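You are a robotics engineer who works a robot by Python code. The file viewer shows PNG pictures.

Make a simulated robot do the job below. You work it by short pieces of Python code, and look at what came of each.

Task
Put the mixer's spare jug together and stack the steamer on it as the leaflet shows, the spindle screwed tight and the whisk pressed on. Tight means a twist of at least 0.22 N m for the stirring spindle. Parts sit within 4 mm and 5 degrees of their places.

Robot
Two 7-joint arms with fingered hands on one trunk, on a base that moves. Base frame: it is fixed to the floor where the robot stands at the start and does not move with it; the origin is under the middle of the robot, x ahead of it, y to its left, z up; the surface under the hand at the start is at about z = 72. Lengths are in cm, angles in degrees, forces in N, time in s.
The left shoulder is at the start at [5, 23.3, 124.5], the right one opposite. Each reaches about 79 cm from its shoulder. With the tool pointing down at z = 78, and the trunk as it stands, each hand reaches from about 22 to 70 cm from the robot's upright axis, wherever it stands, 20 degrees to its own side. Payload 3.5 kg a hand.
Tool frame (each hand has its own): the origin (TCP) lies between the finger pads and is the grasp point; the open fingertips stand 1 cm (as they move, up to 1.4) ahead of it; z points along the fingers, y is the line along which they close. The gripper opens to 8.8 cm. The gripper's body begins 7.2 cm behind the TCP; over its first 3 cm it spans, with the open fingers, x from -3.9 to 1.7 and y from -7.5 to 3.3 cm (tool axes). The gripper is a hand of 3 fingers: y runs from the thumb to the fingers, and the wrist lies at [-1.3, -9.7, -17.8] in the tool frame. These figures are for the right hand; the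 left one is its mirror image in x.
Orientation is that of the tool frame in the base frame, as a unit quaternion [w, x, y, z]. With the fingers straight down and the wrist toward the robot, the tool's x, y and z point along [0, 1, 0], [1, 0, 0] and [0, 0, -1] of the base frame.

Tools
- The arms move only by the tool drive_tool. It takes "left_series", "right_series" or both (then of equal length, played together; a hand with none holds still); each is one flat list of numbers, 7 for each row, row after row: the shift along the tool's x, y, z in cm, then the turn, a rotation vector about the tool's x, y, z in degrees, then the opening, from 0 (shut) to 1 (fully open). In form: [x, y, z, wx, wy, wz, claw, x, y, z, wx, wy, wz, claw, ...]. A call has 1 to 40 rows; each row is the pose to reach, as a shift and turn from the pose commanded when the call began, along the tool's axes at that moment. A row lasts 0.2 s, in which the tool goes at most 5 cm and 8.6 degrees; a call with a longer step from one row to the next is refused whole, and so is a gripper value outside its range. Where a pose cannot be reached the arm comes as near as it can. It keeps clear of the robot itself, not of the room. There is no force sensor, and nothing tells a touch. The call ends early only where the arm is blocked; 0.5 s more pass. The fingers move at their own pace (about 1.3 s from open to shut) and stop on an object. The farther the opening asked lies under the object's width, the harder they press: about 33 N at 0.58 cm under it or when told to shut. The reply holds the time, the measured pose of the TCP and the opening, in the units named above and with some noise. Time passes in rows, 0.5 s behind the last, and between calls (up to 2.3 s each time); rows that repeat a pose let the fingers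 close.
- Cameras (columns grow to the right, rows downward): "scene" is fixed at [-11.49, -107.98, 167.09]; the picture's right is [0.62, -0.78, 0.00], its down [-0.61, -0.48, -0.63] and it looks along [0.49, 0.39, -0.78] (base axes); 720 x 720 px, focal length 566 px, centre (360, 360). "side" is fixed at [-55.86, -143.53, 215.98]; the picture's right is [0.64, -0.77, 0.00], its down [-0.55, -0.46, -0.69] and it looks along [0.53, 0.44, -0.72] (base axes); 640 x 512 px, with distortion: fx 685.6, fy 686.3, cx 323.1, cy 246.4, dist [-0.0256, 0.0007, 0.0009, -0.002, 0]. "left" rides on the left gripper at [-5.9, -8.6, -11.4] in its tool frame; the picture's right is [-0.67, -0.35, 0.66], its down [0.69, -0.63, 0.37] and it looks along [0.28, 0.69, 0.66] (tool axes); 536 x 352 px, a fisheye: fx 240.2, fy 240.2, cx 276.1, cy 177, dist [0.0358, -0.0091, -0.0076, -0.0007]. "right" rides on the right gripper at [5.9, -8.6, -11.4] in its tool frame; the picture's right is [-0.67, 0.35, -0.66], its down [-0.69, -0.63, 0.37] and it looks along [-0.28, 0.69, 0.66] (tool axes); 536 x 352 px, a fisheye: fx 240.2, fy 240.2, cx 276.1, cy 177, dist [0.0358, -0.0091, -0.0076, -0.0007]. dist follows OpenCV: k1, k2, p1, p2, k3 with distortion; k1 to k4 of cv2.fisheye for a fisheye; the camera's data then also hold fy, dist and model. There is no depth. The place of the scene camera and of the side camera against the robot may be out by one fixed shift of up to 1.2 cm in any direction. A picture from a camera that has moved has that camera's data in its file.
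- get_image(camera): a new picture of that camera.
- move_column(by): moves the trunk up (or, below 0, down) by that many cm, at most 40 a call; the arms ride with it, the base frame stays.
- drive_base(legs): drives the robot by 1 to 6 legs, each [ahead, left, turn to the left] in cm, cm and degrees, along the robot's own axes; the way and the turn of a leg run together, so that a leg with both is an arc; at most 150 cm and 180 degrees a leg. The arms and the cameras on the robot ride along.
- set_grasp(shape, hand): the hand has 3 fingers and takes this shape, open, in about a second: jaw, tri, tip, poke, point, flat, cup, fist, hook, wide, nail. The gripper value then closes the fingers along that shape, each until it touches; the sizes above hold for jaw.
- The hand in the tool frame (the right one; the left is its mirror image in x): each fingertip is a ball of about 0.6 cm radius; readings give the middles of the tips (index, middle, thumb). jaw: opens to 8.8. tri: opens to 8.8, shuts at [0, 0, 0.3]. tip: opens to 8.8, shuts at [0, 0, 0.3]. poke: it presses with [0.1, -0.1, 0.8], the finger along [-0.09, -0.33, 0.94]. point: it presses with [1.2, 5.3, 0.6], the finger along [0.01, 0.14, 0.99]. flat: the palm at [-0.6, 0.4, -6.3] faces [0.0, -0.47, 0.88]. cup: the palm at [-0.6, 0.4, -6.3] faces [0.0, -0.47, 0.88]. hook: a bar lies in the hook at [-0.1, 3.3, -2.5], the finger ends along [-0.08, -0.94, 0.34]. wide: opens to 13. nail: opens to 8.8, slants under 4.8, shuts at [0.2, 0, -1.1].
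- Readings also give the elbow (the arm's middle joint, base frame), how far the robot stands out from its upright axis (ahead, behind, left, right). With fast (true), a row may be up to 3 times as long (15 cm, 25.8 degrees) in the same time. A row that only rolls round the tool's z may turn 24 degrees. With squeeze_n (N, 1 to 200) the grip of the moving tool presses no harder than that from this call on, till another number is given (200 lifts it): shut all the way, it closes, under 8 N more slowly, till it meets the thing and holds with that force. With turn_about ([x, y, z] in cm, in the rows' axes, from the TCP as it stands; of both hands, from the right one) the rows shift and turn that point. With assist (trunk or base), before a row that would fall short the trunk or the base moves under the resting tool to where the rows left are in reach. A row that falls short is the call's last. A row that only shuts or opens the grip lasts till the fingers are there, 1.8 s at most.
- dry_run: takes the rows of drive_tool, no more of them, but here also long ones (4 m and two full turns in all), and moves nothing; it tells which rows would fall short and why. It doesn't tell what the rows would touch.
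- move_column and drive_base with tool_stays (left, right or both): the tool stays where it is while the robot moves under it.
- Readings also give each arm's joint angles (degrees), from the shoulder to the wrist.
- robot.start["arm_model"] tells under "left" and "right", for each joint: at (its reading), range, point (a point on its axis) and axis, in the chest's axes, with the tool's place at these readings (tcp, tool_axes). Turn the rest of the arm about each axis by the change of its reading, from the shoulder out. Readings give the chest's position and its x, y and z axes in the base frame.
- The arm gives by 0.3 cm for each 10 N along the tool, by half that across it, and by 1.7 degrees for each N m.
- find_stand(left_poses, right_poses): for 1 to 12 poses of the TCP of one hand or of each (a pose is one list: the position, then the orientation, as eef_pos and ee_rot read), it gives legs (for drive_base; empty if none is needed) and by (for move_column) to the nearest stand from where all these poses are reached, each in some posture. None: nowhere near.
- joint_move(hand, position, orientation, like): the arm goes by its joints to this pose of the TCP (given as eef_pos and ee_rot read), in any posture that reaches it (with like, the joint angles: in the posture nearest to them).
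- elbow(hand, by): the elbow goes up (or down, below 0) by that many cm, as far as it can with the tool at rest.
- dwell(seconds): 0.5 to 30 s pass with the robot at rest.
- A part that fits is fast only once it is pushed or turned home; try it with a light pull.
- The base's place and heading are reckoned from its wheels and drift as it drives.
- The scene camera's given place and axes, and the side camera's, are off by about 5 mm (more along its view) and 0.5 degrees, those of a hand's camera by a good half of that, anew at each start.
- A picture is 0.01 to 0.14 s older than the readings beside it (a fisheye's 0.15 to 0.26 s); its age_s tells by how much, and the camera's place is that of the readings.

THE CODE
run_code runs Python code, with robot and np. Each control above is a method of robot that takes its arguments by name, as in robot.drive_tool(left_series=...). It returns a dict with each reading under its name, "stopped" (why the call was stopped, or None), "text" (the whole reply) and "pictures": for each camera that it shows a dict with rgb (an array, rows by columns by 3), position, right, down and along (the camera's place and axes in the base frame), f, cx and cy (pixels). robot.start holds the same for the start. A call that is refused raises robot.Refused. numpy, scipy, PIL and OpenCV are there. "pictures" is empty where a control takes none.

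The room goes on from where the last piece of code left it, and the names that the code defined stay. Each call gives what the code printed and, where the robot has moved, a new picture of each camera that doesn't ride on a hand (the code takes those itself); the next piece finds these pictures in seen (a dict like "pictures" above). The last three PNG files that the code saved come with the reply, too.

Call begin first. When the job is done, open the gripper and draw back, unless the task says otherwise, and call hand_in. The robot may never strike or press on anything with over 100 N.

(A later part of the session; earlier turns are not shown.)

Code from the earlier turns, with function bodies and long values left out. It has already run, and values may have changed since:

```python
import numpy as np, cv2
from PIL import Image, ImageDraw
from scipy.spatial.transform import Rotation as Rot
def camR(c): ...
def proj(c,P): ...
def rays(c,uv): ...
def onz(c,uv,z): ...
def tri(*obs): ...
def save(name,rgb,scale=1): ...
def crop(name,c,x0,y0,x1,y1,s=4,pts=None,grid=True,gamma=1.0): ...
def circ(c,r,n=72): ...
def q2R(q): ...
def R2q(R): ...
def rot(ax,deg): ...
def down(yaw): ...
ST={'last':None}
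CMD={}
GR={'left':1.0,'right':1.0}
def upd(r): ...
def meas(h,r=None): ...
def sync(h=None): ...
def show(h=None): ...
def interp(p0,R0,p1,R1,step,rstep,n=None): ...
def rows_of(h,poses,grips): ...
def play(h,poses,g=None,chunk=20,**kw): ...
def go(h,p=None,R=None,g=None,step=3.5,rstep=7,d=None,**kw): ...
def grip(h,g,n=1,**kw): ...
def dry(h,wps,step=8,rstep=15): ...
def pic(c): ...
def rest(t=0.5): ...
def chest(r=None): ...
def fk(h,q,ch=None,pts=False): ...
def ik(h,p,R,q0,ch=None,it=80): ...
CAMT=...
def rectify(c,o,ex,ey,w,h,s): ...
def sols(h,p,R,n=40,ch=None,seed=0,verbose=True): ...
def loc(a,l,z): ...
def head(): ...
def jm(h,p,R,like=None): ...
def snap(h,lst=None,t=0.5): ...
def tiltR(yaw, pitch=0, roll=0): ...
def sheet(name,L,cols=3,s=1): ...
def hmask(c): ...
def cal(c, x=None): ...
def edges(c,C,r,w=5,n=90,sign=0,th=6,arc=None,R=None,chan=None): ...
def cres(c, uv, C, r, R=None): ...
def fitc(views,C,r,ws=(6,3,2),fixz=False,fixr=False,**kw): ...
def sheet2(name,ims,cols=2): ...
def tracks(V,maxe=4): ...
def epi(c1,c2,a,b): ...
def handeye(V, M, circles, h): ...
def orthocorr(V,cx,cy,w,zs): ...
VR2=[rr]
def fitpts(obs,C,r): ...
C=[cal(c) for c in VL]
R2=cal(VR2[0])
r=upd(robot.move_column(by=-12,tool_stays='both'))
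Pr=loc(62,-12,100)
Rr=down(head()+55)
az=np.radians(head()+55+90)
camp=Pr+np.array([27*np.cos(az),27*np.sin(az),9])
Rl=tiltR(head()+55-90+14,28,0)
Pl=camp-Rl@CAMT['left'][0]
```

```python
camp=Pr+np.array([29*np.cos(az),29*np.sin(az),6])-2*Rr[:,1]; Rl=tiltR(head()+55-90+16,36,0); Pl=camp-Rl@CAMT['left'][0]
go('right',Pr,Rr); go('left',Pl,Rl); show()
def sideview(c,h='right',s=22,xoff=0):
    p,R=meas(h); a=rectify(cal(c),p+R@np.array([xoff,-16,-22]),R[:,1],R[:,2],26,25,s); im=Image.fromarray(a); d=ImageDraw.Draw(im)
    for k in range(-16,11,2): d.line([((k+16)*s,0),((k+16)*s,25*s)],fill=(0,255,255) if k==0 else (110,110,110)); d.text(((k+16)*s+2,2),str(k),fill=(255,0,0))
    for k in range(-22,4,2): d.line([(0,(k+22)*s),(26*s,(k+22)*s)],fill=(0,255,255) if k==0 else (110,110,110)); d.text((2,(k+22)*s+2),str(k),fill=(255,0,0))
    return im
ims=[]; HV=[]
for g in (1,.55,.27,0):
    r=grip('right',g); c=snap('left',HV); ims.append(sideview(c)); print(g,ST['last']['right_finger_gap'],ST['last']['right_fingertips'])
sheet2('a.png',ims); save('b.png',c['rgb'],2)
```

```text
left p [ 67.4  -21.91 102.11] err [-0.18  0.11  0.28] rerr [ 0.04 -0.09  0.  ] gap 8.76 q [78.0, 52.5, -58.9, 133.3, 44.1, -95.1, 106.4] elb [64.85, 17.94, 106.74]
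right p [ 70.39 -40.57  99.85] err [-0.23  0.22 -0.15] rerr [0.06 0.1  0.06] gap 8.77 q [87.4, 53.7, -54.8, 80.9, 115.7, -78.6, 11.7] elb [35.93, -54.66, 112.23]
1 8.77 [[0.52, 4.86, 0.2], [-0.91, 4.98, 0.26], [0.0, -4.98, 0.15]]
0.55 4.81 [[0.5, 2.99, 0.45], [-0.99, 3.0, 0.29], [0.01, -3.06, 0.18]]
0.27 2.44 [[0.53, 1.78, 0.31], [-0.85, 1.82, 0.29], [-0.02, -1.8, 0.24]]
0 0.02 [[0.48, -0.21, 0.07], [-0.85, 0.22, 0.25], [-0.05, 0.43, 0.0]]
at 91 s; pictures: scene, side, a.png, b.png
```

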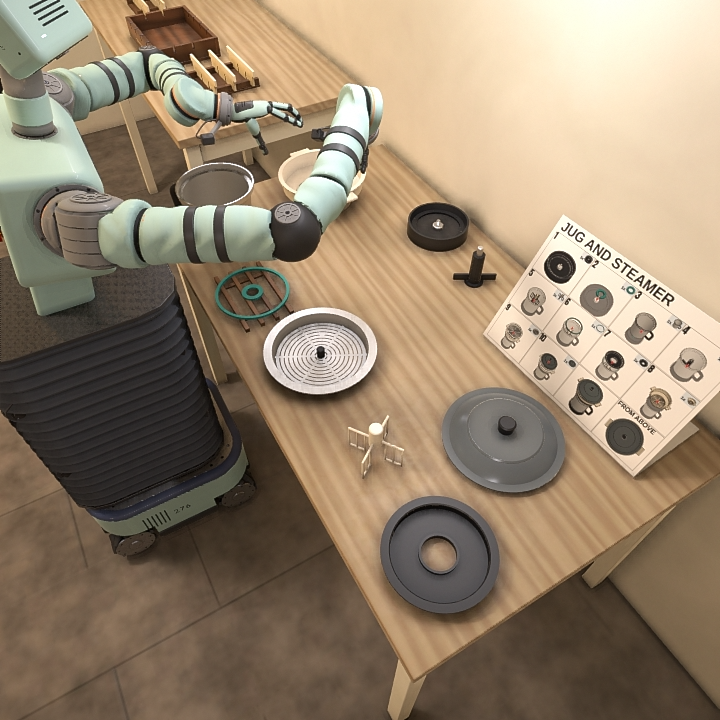

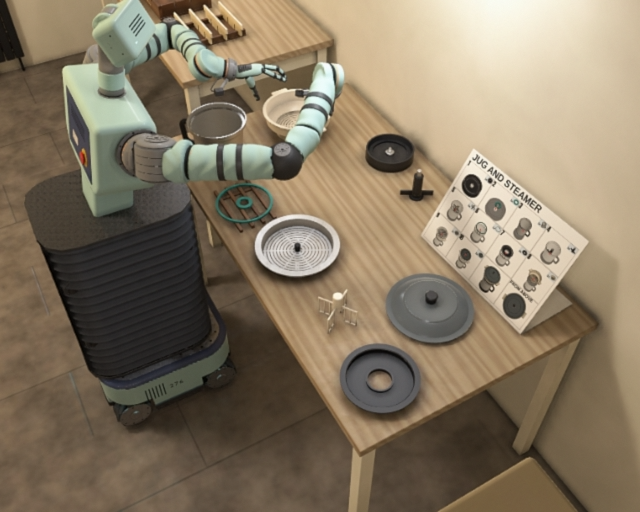

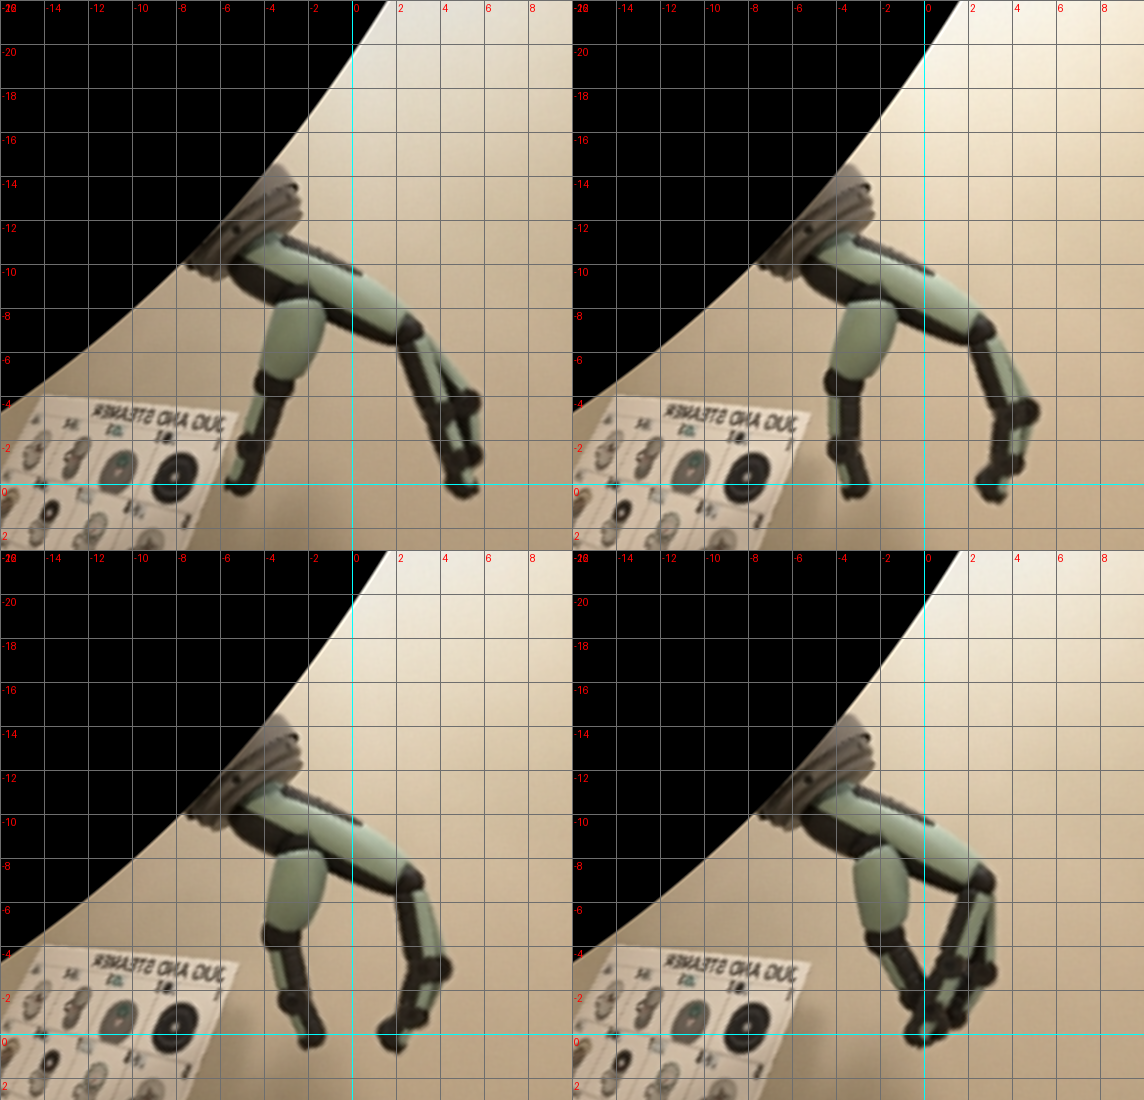

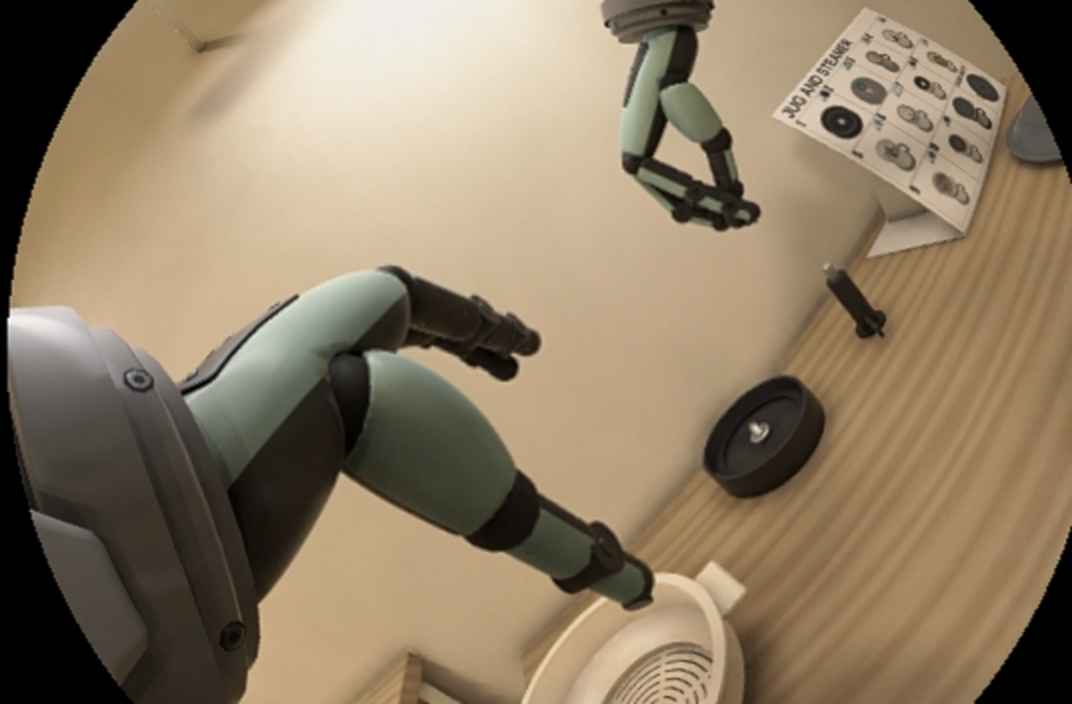

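```python
grip('right',.27); go('right',d=[0,0,-9]); go('left',R=tiltR(head()+55-90+20,42,0),d=[-2,3,0])
ims=[]
c=snap('left',HV); ims.append(sideview(c)); ims.append(sideview(c,xoff=5.9)); save('b.png',c['rgb'],2)
def shape(h,s):
    r=upd(robot.set_grasp(shape=s,hand=h)); GR[h]=1.0; return r
for s,g in (('tri',.27),('tip',.27),('nail',.27),('wide',1)):
    shape('right',s); grip('right',g); c=snap('left',HV); ims.append(sideview(c)); print(s,g,ST['last']['right_finger_gap'],ST['last']['right_fingertips'])
sheet2('a.png',ims,3)
shape('right','jaw')
```

```text
tri 0.27 2.29 [[0.71, 1.77, 0.29], [-0.73, 1.82, 0.23], [-0.02, -1.85, 0.38]]
tip 0.27 2.15 [[-0.03, 1.73, 0.28], [-0.85, -0.31, -3.92], [-0.02, -1.74, 0.33]]
nail 0.27 2.34 [[0.04, 1.82, -0.96], [-0.85, -0.32, -3.99], [0.18, -1.8, -1.16]]
wide 1 13.0 [[0.55, 7.08, -1.26], [-0.91, 7.09, -1.1], [0.04, -7.08, -1.36]]
at 117 s; pictures: scene, side, b.png, a.png
```

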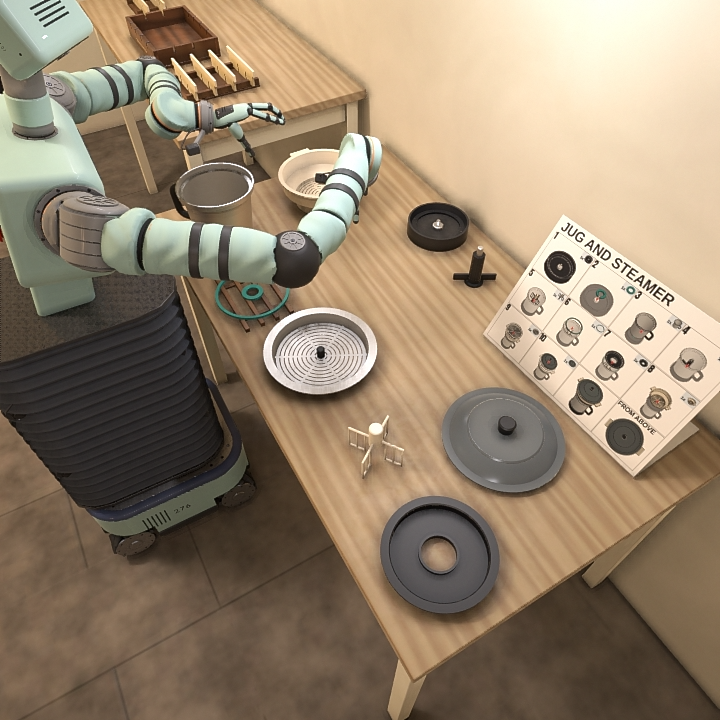

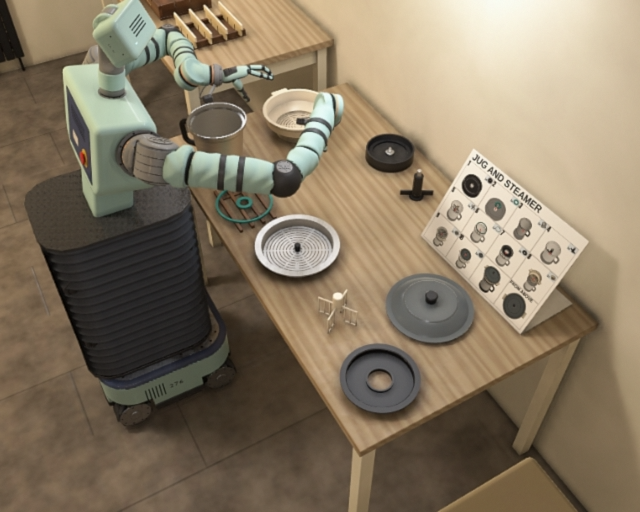

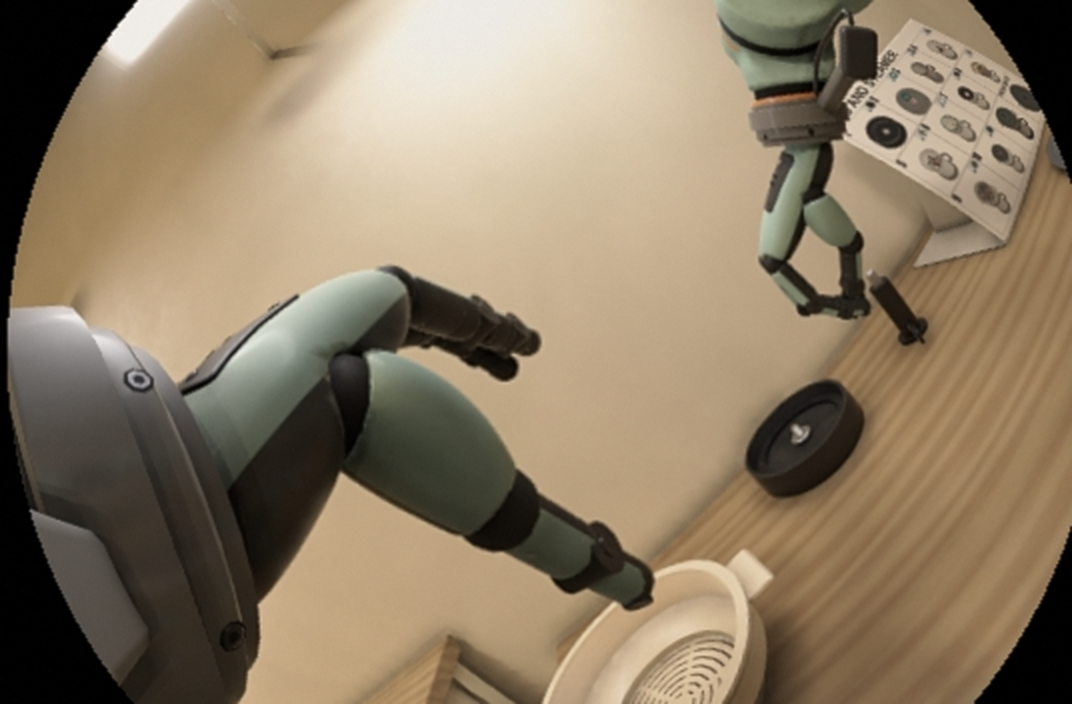

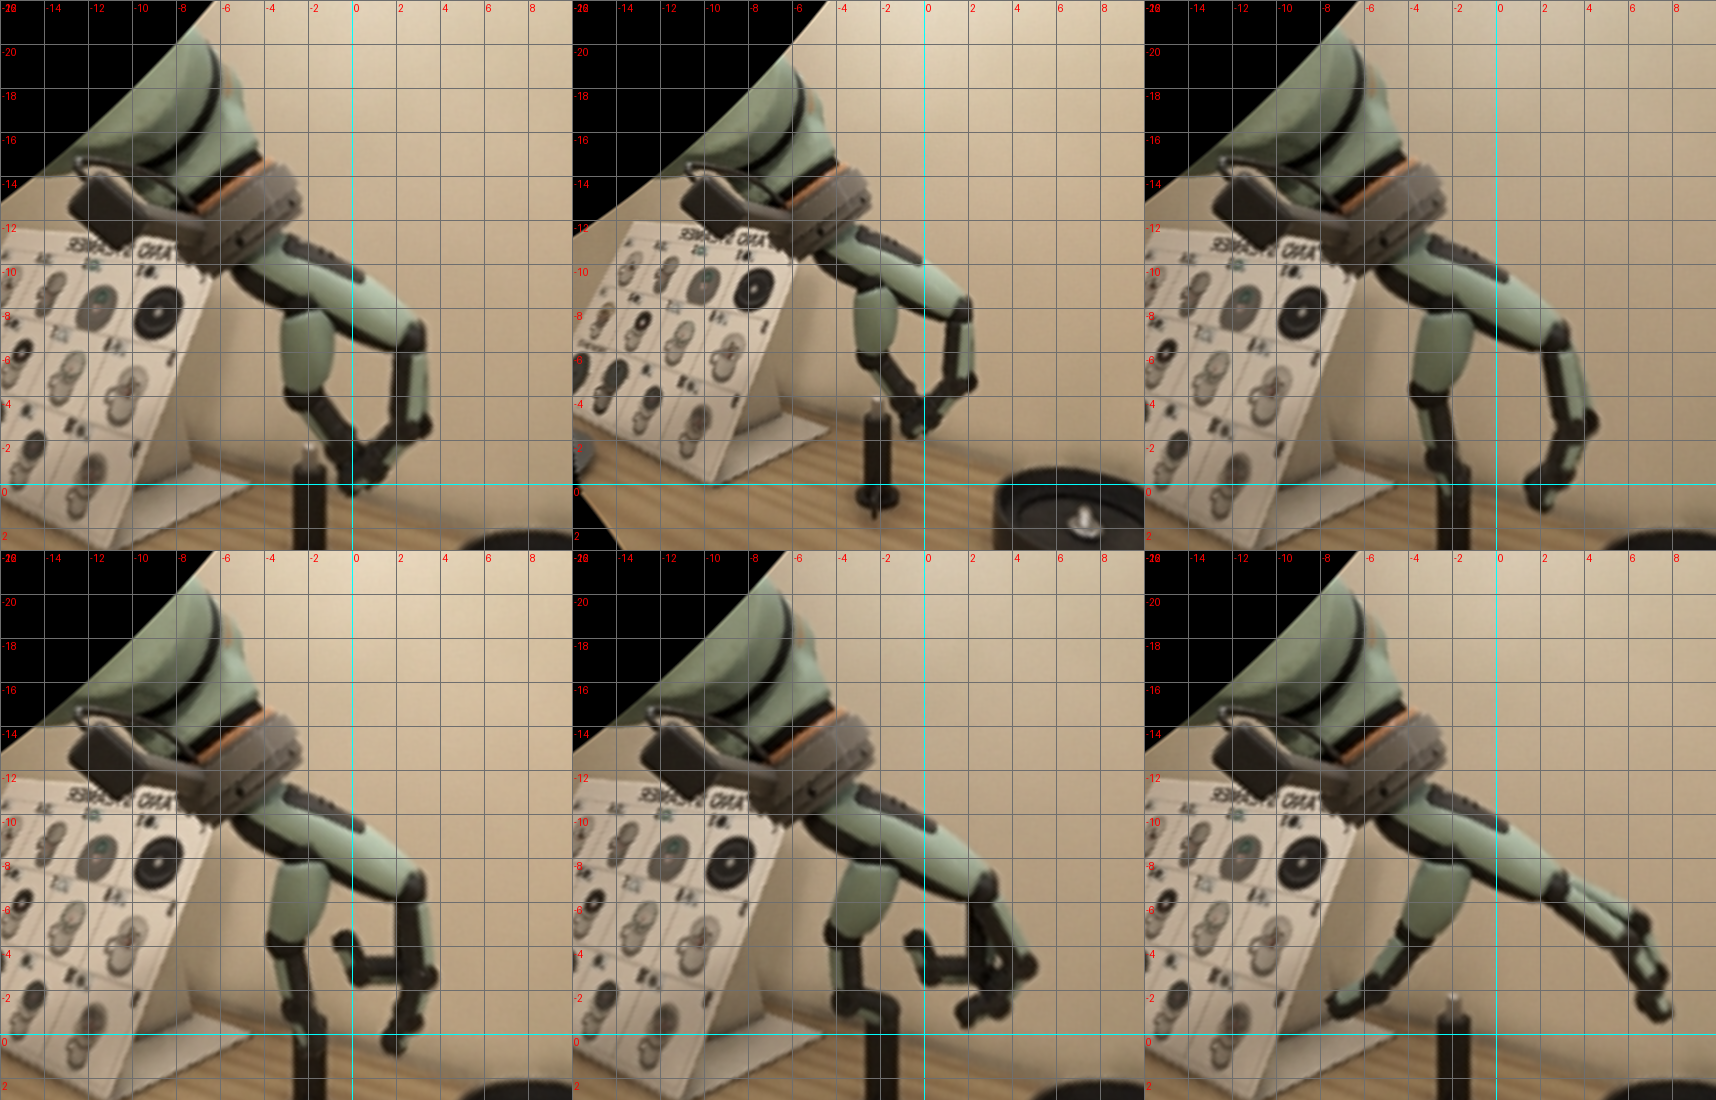

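```python
print(ST['last']['right_finger_gap'],ST['last']['right_fingertips'])
go('left',loc(54,30,106),down(head()))
go('right',loc(62,-16,92),down(head()))
r=upd(robot.move_column(by=-8,tool_stays='both')); print(r['chest position'],r['chest axes'],r['trunk travel left (down, up)']); show()
F0=np.array([94.8,-47.75,76]); 
for yaw,pit in ((-10,0),(-10,10),(-10,18)):
    e=np.array([np.cos(np.radians(yaw)),np.sin(np.radians(yaw)),0]); p=F0-7.45*e; p[2]=75.4
    q,err=ik('right',p,tiltR(yaw,pit),ST['last']['right_joint angles']); print(yaw,pit,q.round(0),round(err,2),fk('right',q,None,True)[2][3])
for yaw,pit in ((-25,0),(-25,10),(-25,18)):
    q,err=ik('right',[84.6,-65.4,79.7],tiltR(yaw,pit),ST['last']['right_joint angles']); print(yaw,pit,q.round(0),round(err,2))
```

```text
8.61 [[0.5, 5.0, 0.13], [-0.86, 5.22, 0.2], [0.16, -5.03, 0.11]]
[24.45, -8.19, 101.55] [[0.8743, -0.3653, -0.3197], [0.3854, 0.9228, -0.0004], [0.2952, -0.1228, 0.9475]] [-10.5, 34.9]
left p [ 79.44   0.97 105.99] err [-0.08 -0.05 -0.01] rerr [-0.25 -0.03  0.12] gap 8.76 q [102.1, 90.3, -44.8, 108.8, 123.2, -110.0, 80.6] elb [61.11, 29.46, 110.21]
right p [ 68.84 -44.38  92.1 ] err [-0.23  0.1   0.1 ] rerr [-0.03 -0.16  0.05] gap 8.13 q [99.8, 65.6, -61.8, 105.9, 95.0, -97.6, 93.8] elb [35.86, -58.27, 105.3]
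-10 0 [ 97.  19. -57.  18.  82. -56.  21.] 0.02 [ 49.65 -40.82  96.88]
-10 10 [ 89.  31. -61.  46.  66. -48.  42.] 0.01 [ 46.28 -47.07  94.45]
-10 18 [ 86.  35. -63.  55.  51. -42.  54.] 0.0 [ 44.57 -49.1   93.3 ]
-25 0 [ 97.  39. -73.  24.  97. -53.  25.] 3.2
-25 10 [ 96.  32. -54.  11.  82. -44.  13.] 0.44
-25 18 [ 89.  42. -57.  35.  67. -39.  34.] 0.02
at 125 s; pictures: scene, side
```

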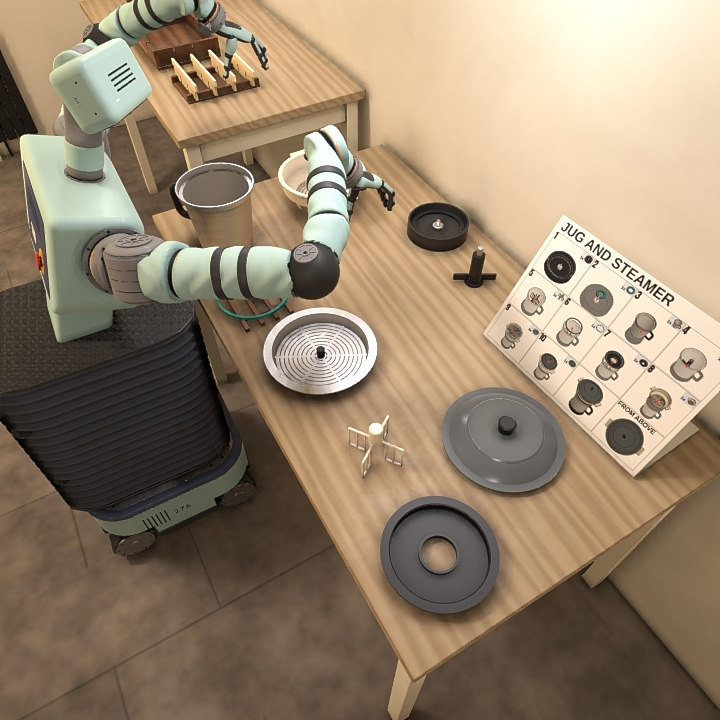

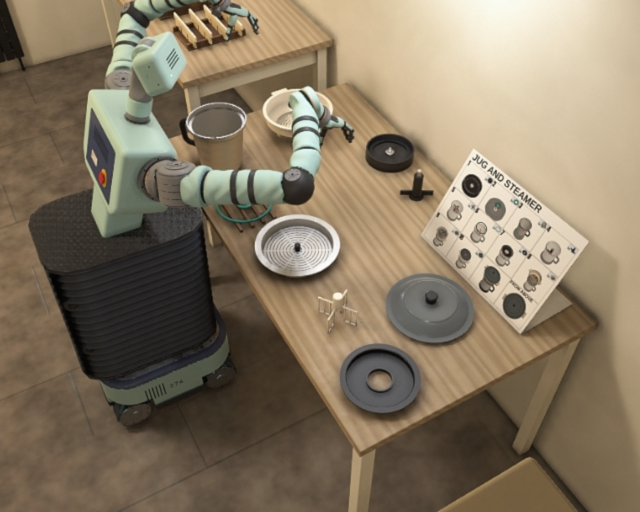

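```python
VF=[]
grip('right',.9)
for p,R in [([84,-52,90],tiltR(-25,15)),([86,-56,88],tiltR(0,22)),([82,-62,91],tiltR(-45,12)),([86.5,-46.3,83],tiltR(-10,10))]:
    go('right',p,R); snap('right',VF); show('right')
sheet('a.png',VF,2,1.3)
```

```text
right p [ 83.81 -52.08  89.65] err [-0.19 -0.08 -0.35] rerr [-0.01  0.27 -0.14] gap 7.73 q [96.4, 47.9, -59.9, 69.0, 66.3, -72.4, 70.9] elb [42.48, -53.09, 101.31]
right p [ 85.91 -56.04  87.82] err [-0.09 -0.04 -0.18] rerr [ 0.02  0.16 -0.08] gap 7.73 q [90.1, 48.2, -52.0, 53.6, 88.0, -44.0, 10.5] elb [41.22, -54.19, 98.52]
right p [ 81.7  -62.05  91.07] err [-0.3  -0.05  0.07] rerr [-0.12 -0.17  0.08] gap 7.73 q [100.0, 48.8, -61.9, 55.4, 68.8, -79.3, 78.0] elb [42.6, -53.26, 103.04]
right p [ 86.18 -46.38  82.85] err [-0.32 -0.08 -0.15] rerr [-0.17  0.16  0.05] gap 7.73 q [94.4, 39.3, -61.9, 59.0, 72.0, -59.7, 49.8] elb [44.88, -50.19, 98.37]
at 136 s; pictures: scene, side, a.png
```

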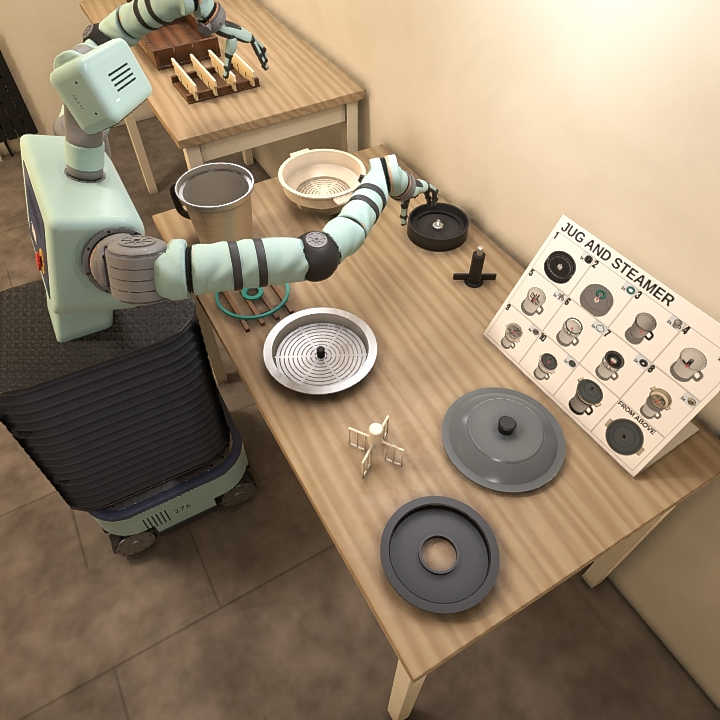

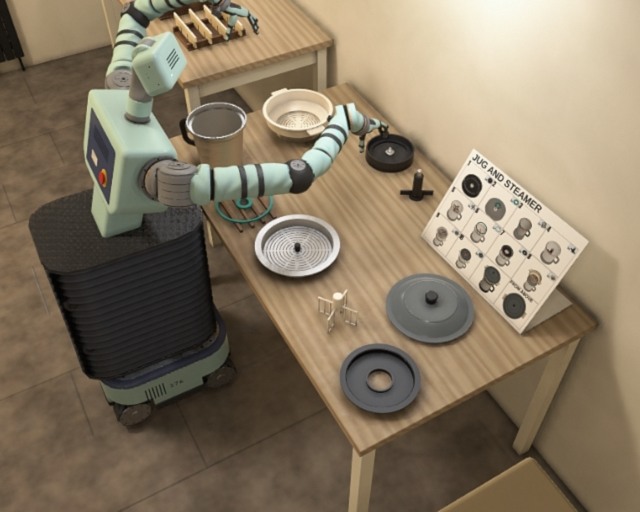

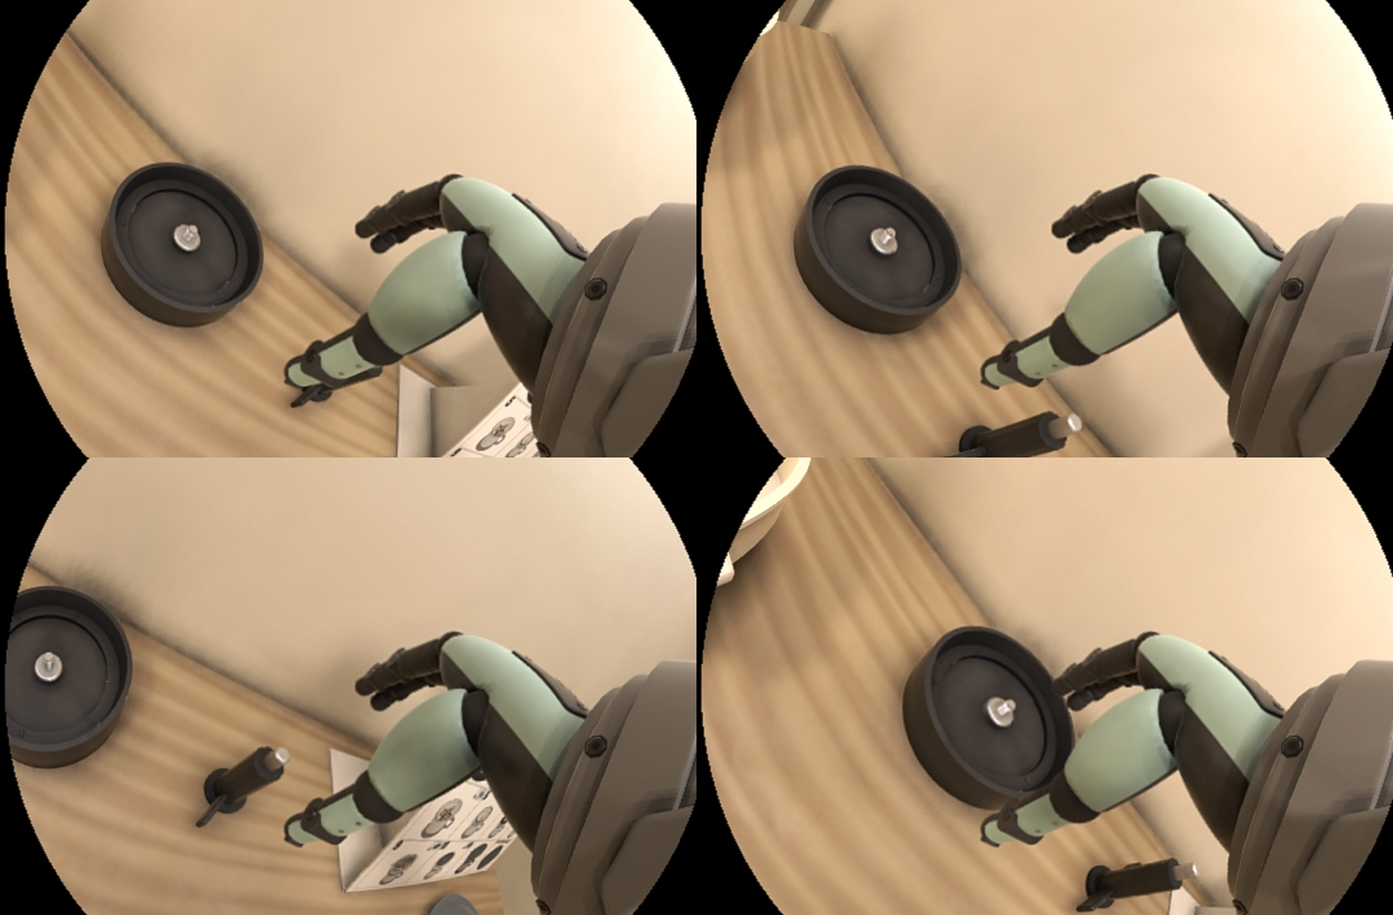

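```python
C=[cal(c) for c in VF]
sheet2('a.png',[crop(None,C[0],70,115,210,255,5,gamma=.5),crop(None,C[3],150,125,290,275,5,gamma=.5),crop(None,C[1],70,120,210,260,5,gamma=.5),crop(None,C[2],0,95,140,245,5,gamma=.5)])
sheet2('b.png',[crop(None,C[2],140,210,240,290,9,gamma=.5),crop(None,C[1],195,305,305,352,9,gamma=.5),crop(None,C[3],285,295,395,352,9,gamma=.5)],1)
```

```text
at 136 s; pictures: a.png
```

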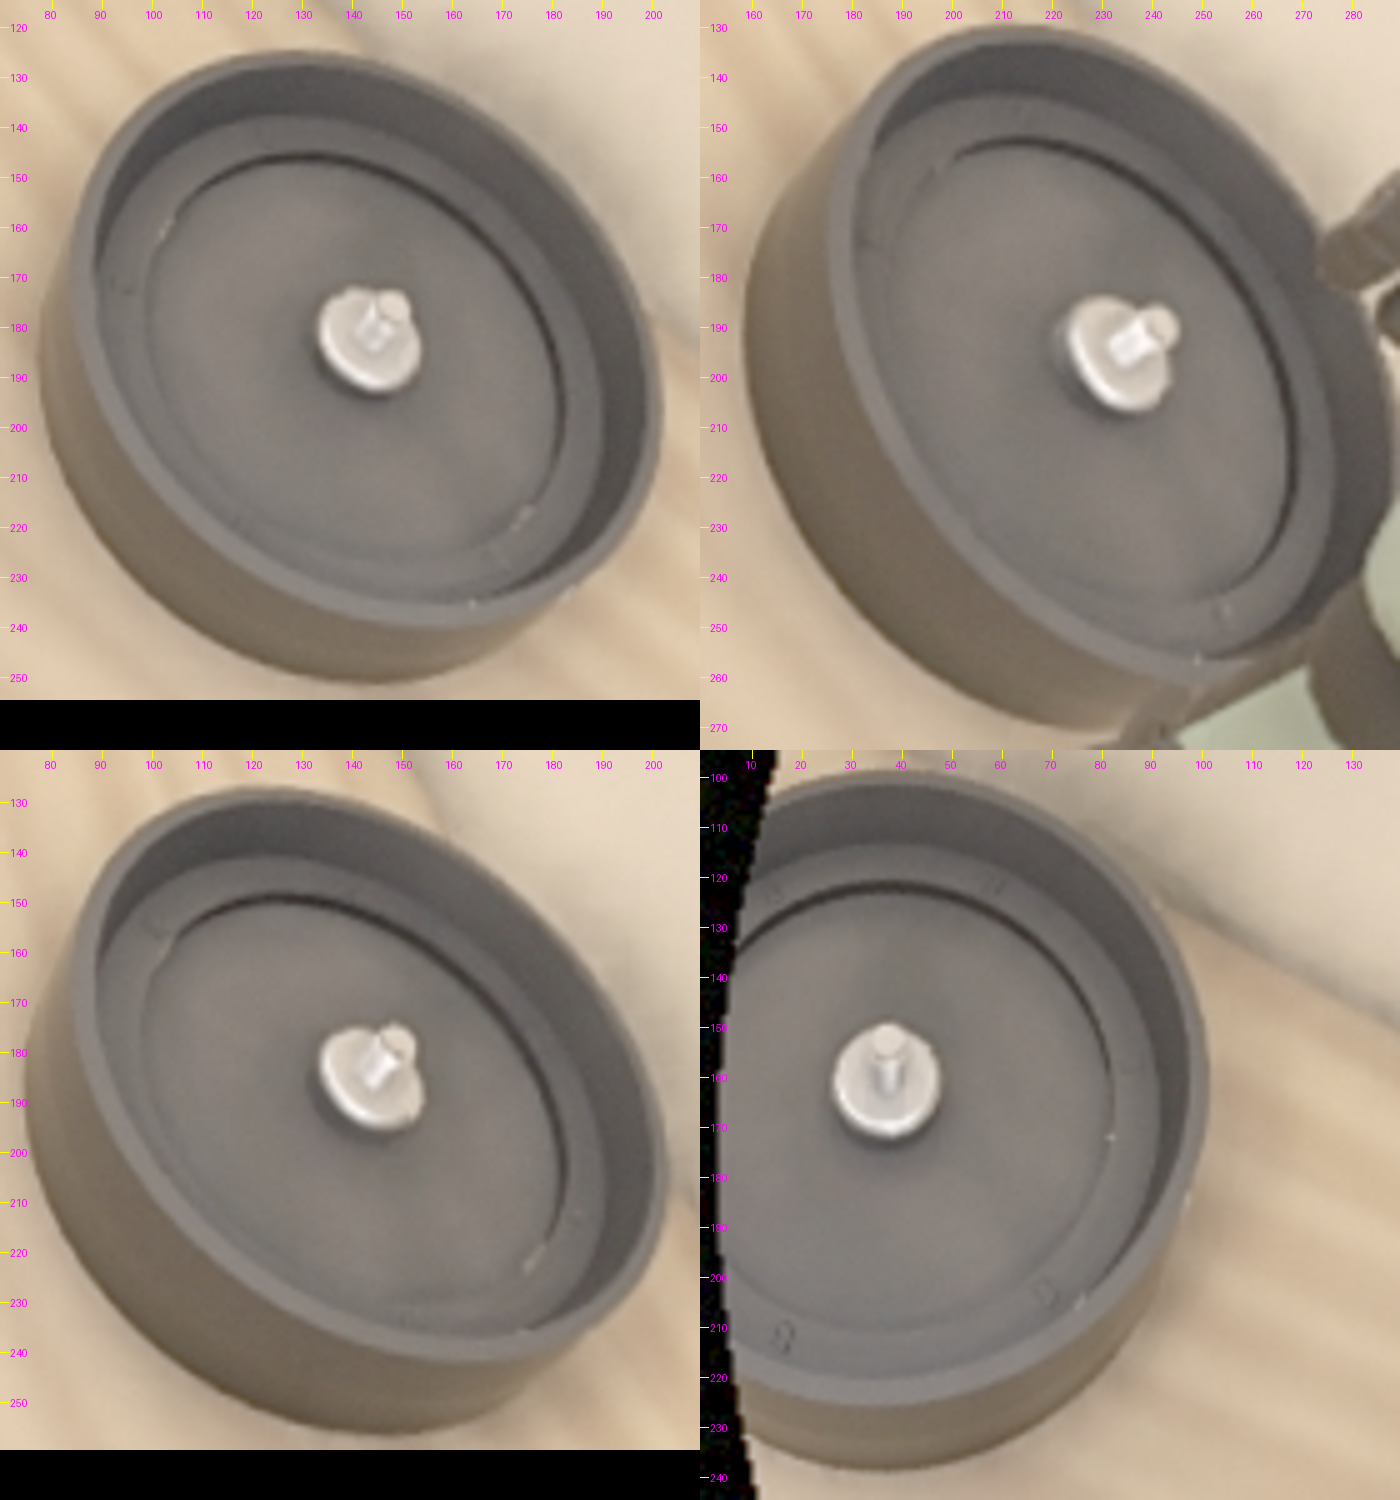

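View /workdir/runs/start0/b.png

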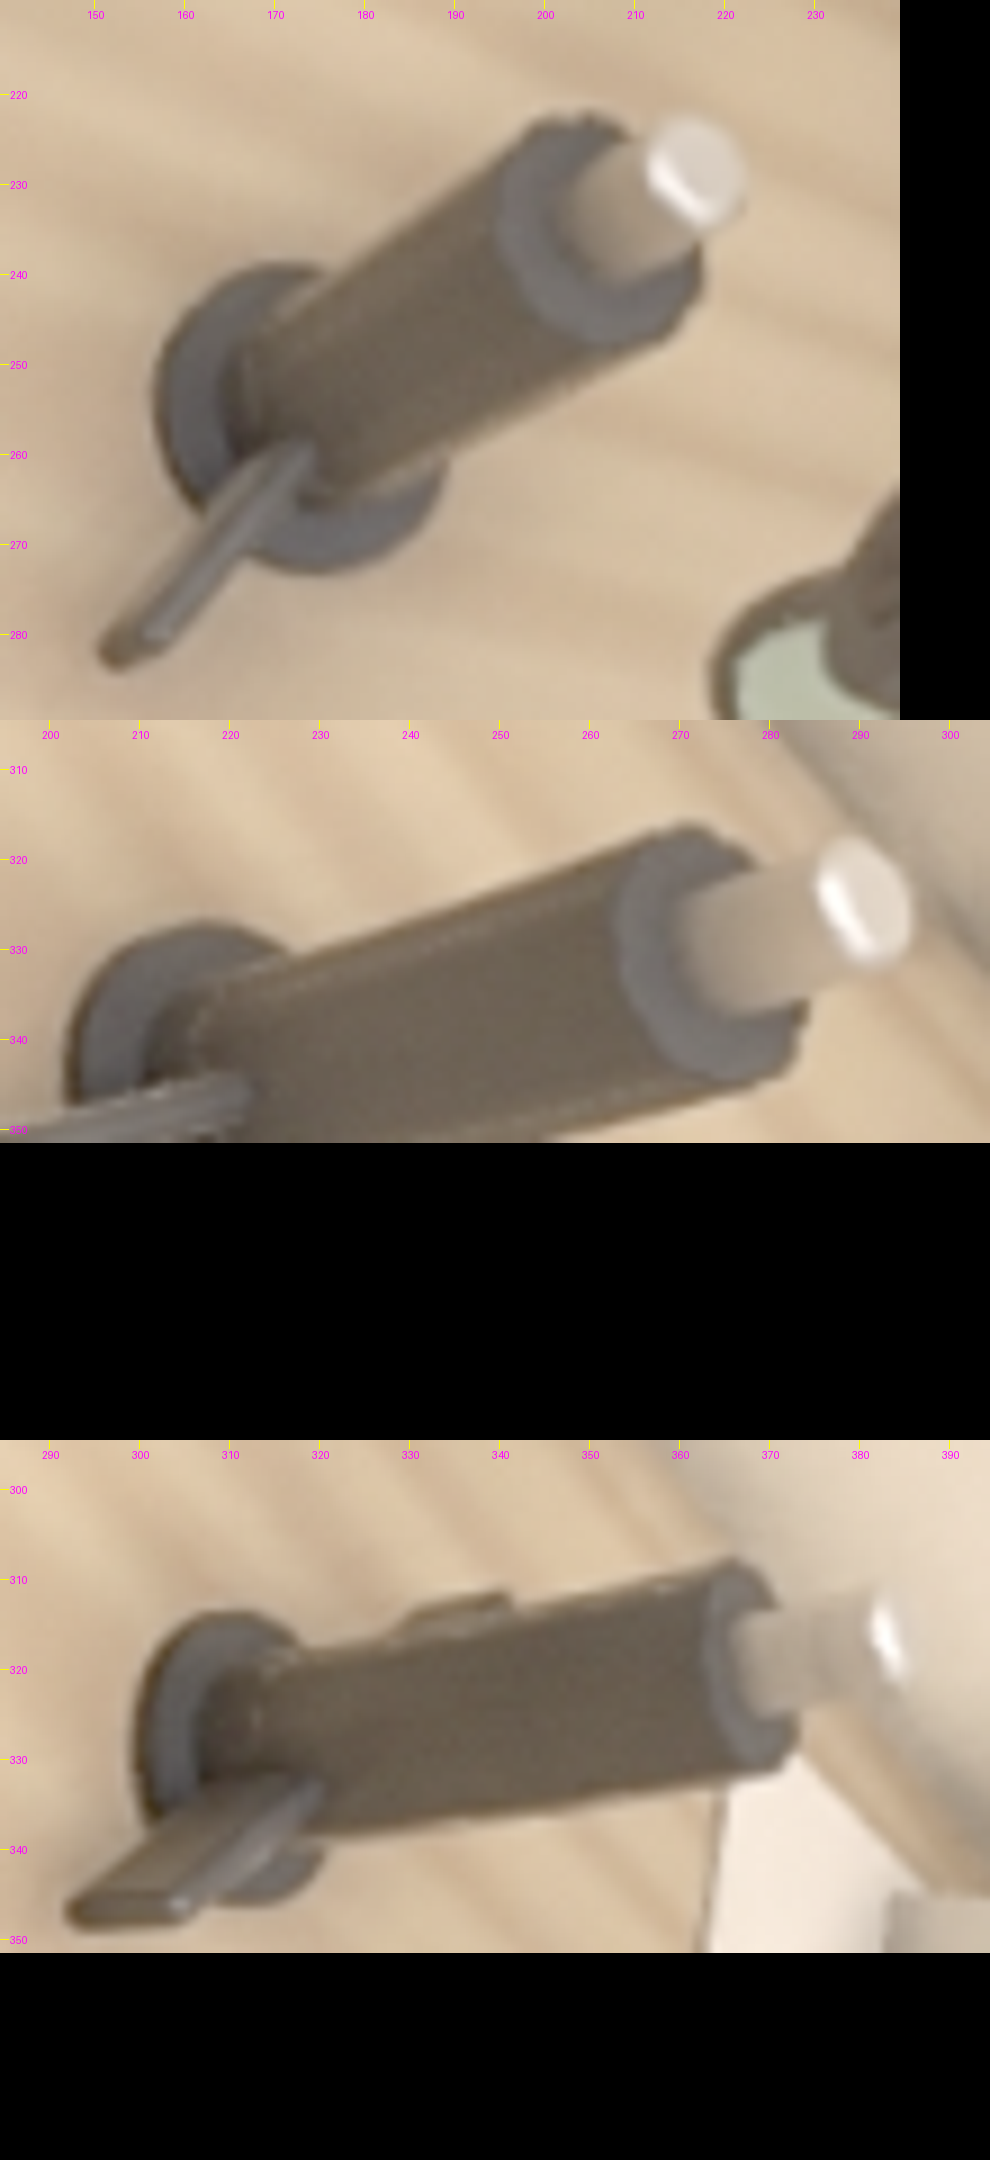

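```python
print('stud',tri((C[0],(148.2,175.7)),(C[3],(241,190)),(C[1],(148.8,178)),(C[2],(37.2,152.7))))
print('boss',tri((C[0],(143.6,182)),(C[3],(233.5,195.5)),(C[1],(144.2,184.7)),(C[2],(37.2,160))))
FC=tri((C[0],(148.2,175.7)),(C[3],(241,190)),(C[1],(148.8,178)),(C[2],(37.2,152.7)))[0]
def rz(c,uv,cxy,r):
    # height at which the ray passes the radius r (both crossings)
    d=rays(c,uv)[0]; p=np.array(c['position']); o=p[:2]-np.array(cxy[:2]); a=d[:2]@d[:2]; b=o@d[:2]; k=o@o-r*r; D=np.sqrt(b*b-a*k); return p[2]+d[2]*np.array([(-b-D)/a,(-b+D)/a])
print('rim out'); f1=fitpts([(C[0],[(84,168),(130,124.5),(202,198),(158,239.8),(110,218)]),(C[3],[(175,172),(215,129),(250,261),(205,232)]),(C[2],[(38,98.5),(102,160),(36,225.7)])],[94.8,-47.7,76],7.7)
print('rim in'); f2=fitpts([(C[0],[(88.5,168),(130,127.5),(199,198),(158,235.5)]),(C[3],[(179.5,172),(215,132.7),(250,256.5)]),(C[2],[(38,101.5),(98,160),(36,221)])],[94.8,-47.7,76],7.2)
print('ledge in'); f3=fitpts([(C[0],[(98.8,178),(130,144.7),(182.5,197),(150,227.3)]),(C[3],[(187.5,180),(214,152),(269,215),(244,245)]),(C[2],[(37,120.5),(83,165),(37,211.5)])],[94.8,-47.7,74],5.8)
print('ledge out z',rz(C[0],(128,137.5),FC,6.95),rz(C[2],(38,113.3),FC,6.95),rz(C[3],(213,143.5),FC,6.95),'floor z',rz(C[2],(37,123),FC,f3[3]),rz(C[3],(214,154.5),FC,f3[3]))
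print('boss r',np.linalg.norm(onz(C[2],(26.6,160.5),74.4)-onz(C[2],(47.8,160.5),74.4))/2,'stud r',np.linalg.norm(onz(C[2],(34,152.8),76)-onz(C[2],(40.5,152.8),76))/2)
```

```text
stud (array([ 94.58, -47.71,  76.13]), [0.07, 0.05, 0.04, 0.06])
boss (array([ 94.58, -47.73,  74.77]), [0.13, 0.05, 0.04, 0.06])
rim out
[ 94.31 -47.68  76.7    7.65] 3.4518334179607524
rim in
[ 94.55 -47.74  76.22   7.31] 1.119227696721514
ledge in
[ 94.61 -47.76  74.54   5.71] 1.3622169751915956
ledge out z [85.26 74.32] [89.93 74.56] [81.23 74.67] floor z [87.71 74.19] [79.57 74.15]
boss r 1.367864822580174 stud r 0.40034714440280533
at 136 s; pictures: none, as the robot has not moved
```

```python
SP=tri((C[2],(217.3,228.2)),(C[1],(291.2,324.3)),(C[3],(383.5,316.3))); print('peg top',SP); SP=SP[0]
print('shaft top',tri((C[2],(206.5,235)),(C[1],(273.7,330.3)),(C[3],(368,319.5))))
print('flange top',tri((C[2],(173.5,255.5)),(C[3],(310.5,329.3))))
print('shaft r',np.linalg.norm(onz(C[2],(199,223.5),80.6)-onz(C[2],(213.5,247),80.6))/2,'peg r',np.linalg.norm(onz(C[2],(213,223),82)-onz(C[2],(220.5,234),82))/2,'flange r',np.linalg.norm(onz(C[2],(163.5,241.5),72.3)-onz(C[2],(183.5,270),72.3))/2)
t=tri((C[2],(157,279.5)),(C[3],(304.5,346))); print('blade tip top',t,t[0]-SP, np.degrees(np.arctan2(*(t[0]-SP)[1::-1])))
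yaw=-10; e=np.array([np.cos(np.radians(yaw)),np.sin(np.radians(yaw)),0]); pg=np.array([94.58,-47.72,75.65])-7.4*e
Rg=tiltR(yaw,8)
grip('right',.35)
go('right',pg+[0,0,3],Rg); rest(); show('right')
def settle(h,p,R=None,n=2):
    # shift the command so that the measured pose meets the target
    for i in range(n):
        rest(); mp,mR=meas(h); e=np.array(p)-mp; cp,cR=CMD[h]
        if R is not None: cR=R@mR.T@cR
        if np.linalg.norm(e)<0.06 and (R is None or np.degrees(Rot.from_matrix(R@mR.T).magnitude())<.25): break
        go(h,cp+e,cR)
settle('right',pg+[0,0,3],Rg)
go('right',d=[0,0,-3],step=1); show('right')
c=snap('right'); crop('a.png',cal(c),130,100,400,330,4,gamma=.6)
```

```text
peg top (array([ 84.45, -65.15,  82.58]), [0.02, 0.03, 0.03])
shaft top (array([ 84.44, -65.08,  80.63]), [0.03, 0.04, 0.04])
flange top (array([ 84.52, -65.18,  72.26]), [0.04, 0.04])
shaft r 1.4401649730089112 peg r 0.679252412005262 flange r 2.2403406149937974
blade tip top (array([ 81.44, -61.12,  74.73]), [0.05, 0.05]) [-3.01  4.03 -7.85] 126.7559896855509
right p [ 86.96 -46.59  78.5 ] err [-0.33 -0.15 -0.15] rerr [ 0.11 -0.23  0.  ] gap 3.13 q [92.5, 34.4, -62.0, 50.3, 71.7, -55.1, 44.0] elb [45.97, -48.24, 96.41]
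right p [ 87.24 -46.74  75.71] err [-0.27 -0.17 -0.05] rerr [-0.08  0.32  0.15] gap 3.14 q [90.9, 31.6, -62.1, 45.5, 70.2, -51.2, 40.8] elb [46.05, -47.44, 95.02]
at 143 s; pictures: scene, side, a.png
```

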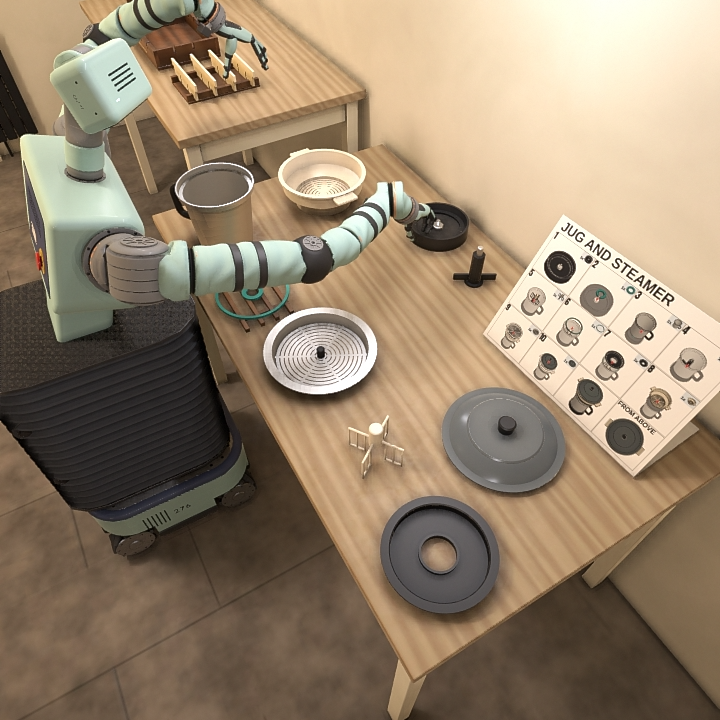

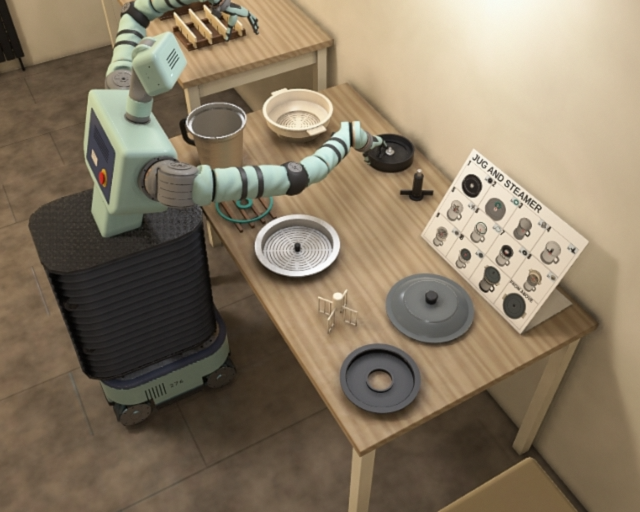

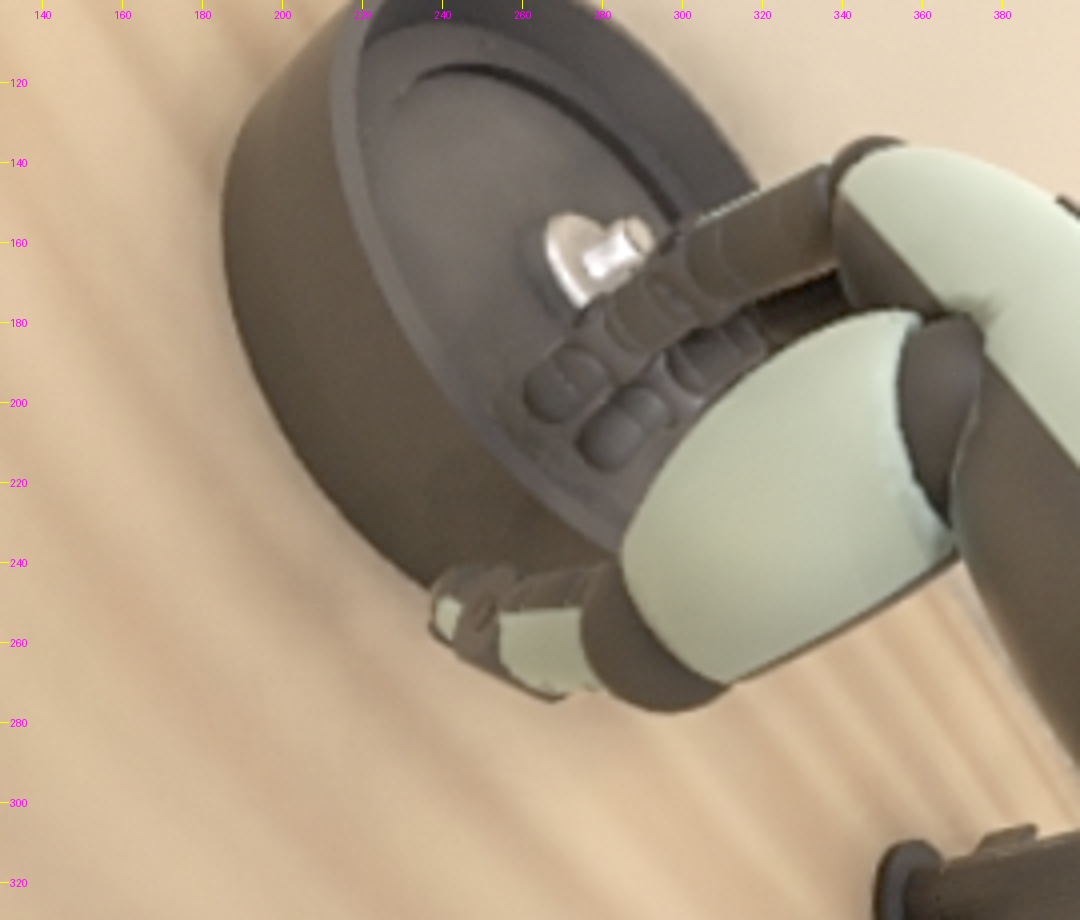

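```python
go('right',d=[0,0,-.2])
r=grip('right',0,squeeze_n=10); print(r['right_finger_gap'],r['right_fingertips']); show('right')
go('right',d=[-3,1.1,0.05],step=.8); show('right'); print(ST['last']['right_fingertips'])
c=snap('right'); crop('a.png',cal(c),130,80,400,310,4,gamma=.6)
```

```text
0.01 [[0.5, 0.39, 0.38], [-0.95, 0.51, 0.3], [-0.04, -0.99, 0.31]]
right p [ 87.3  -46.54  75.55] err [-0.21  0.03 -0.01] rerr [-0.09  0.15  0.06] gap 0.01 q [90.8, 31.2, -62.1, 45.0, 70.0, -50.8, 40.7] elb [46.25, -47.19, 95.24]
right p [ 84.15 -45.49  75.49] err [-0.36 -0.02 -0.12] rerr [-0.09  0.15  0.06] gap 0.01 q [88.4, 39.1, -65.6, 62.4, 65.7, -54.8, 54.7] elb [44.01, -50.6, 95.16]
[[0.5, 0.39, 0.38], [-0.96, 0.5, 0.41], [-0.04, -0.99, 0.31]]
at 146 s; pictures: scene, side, a.png
```

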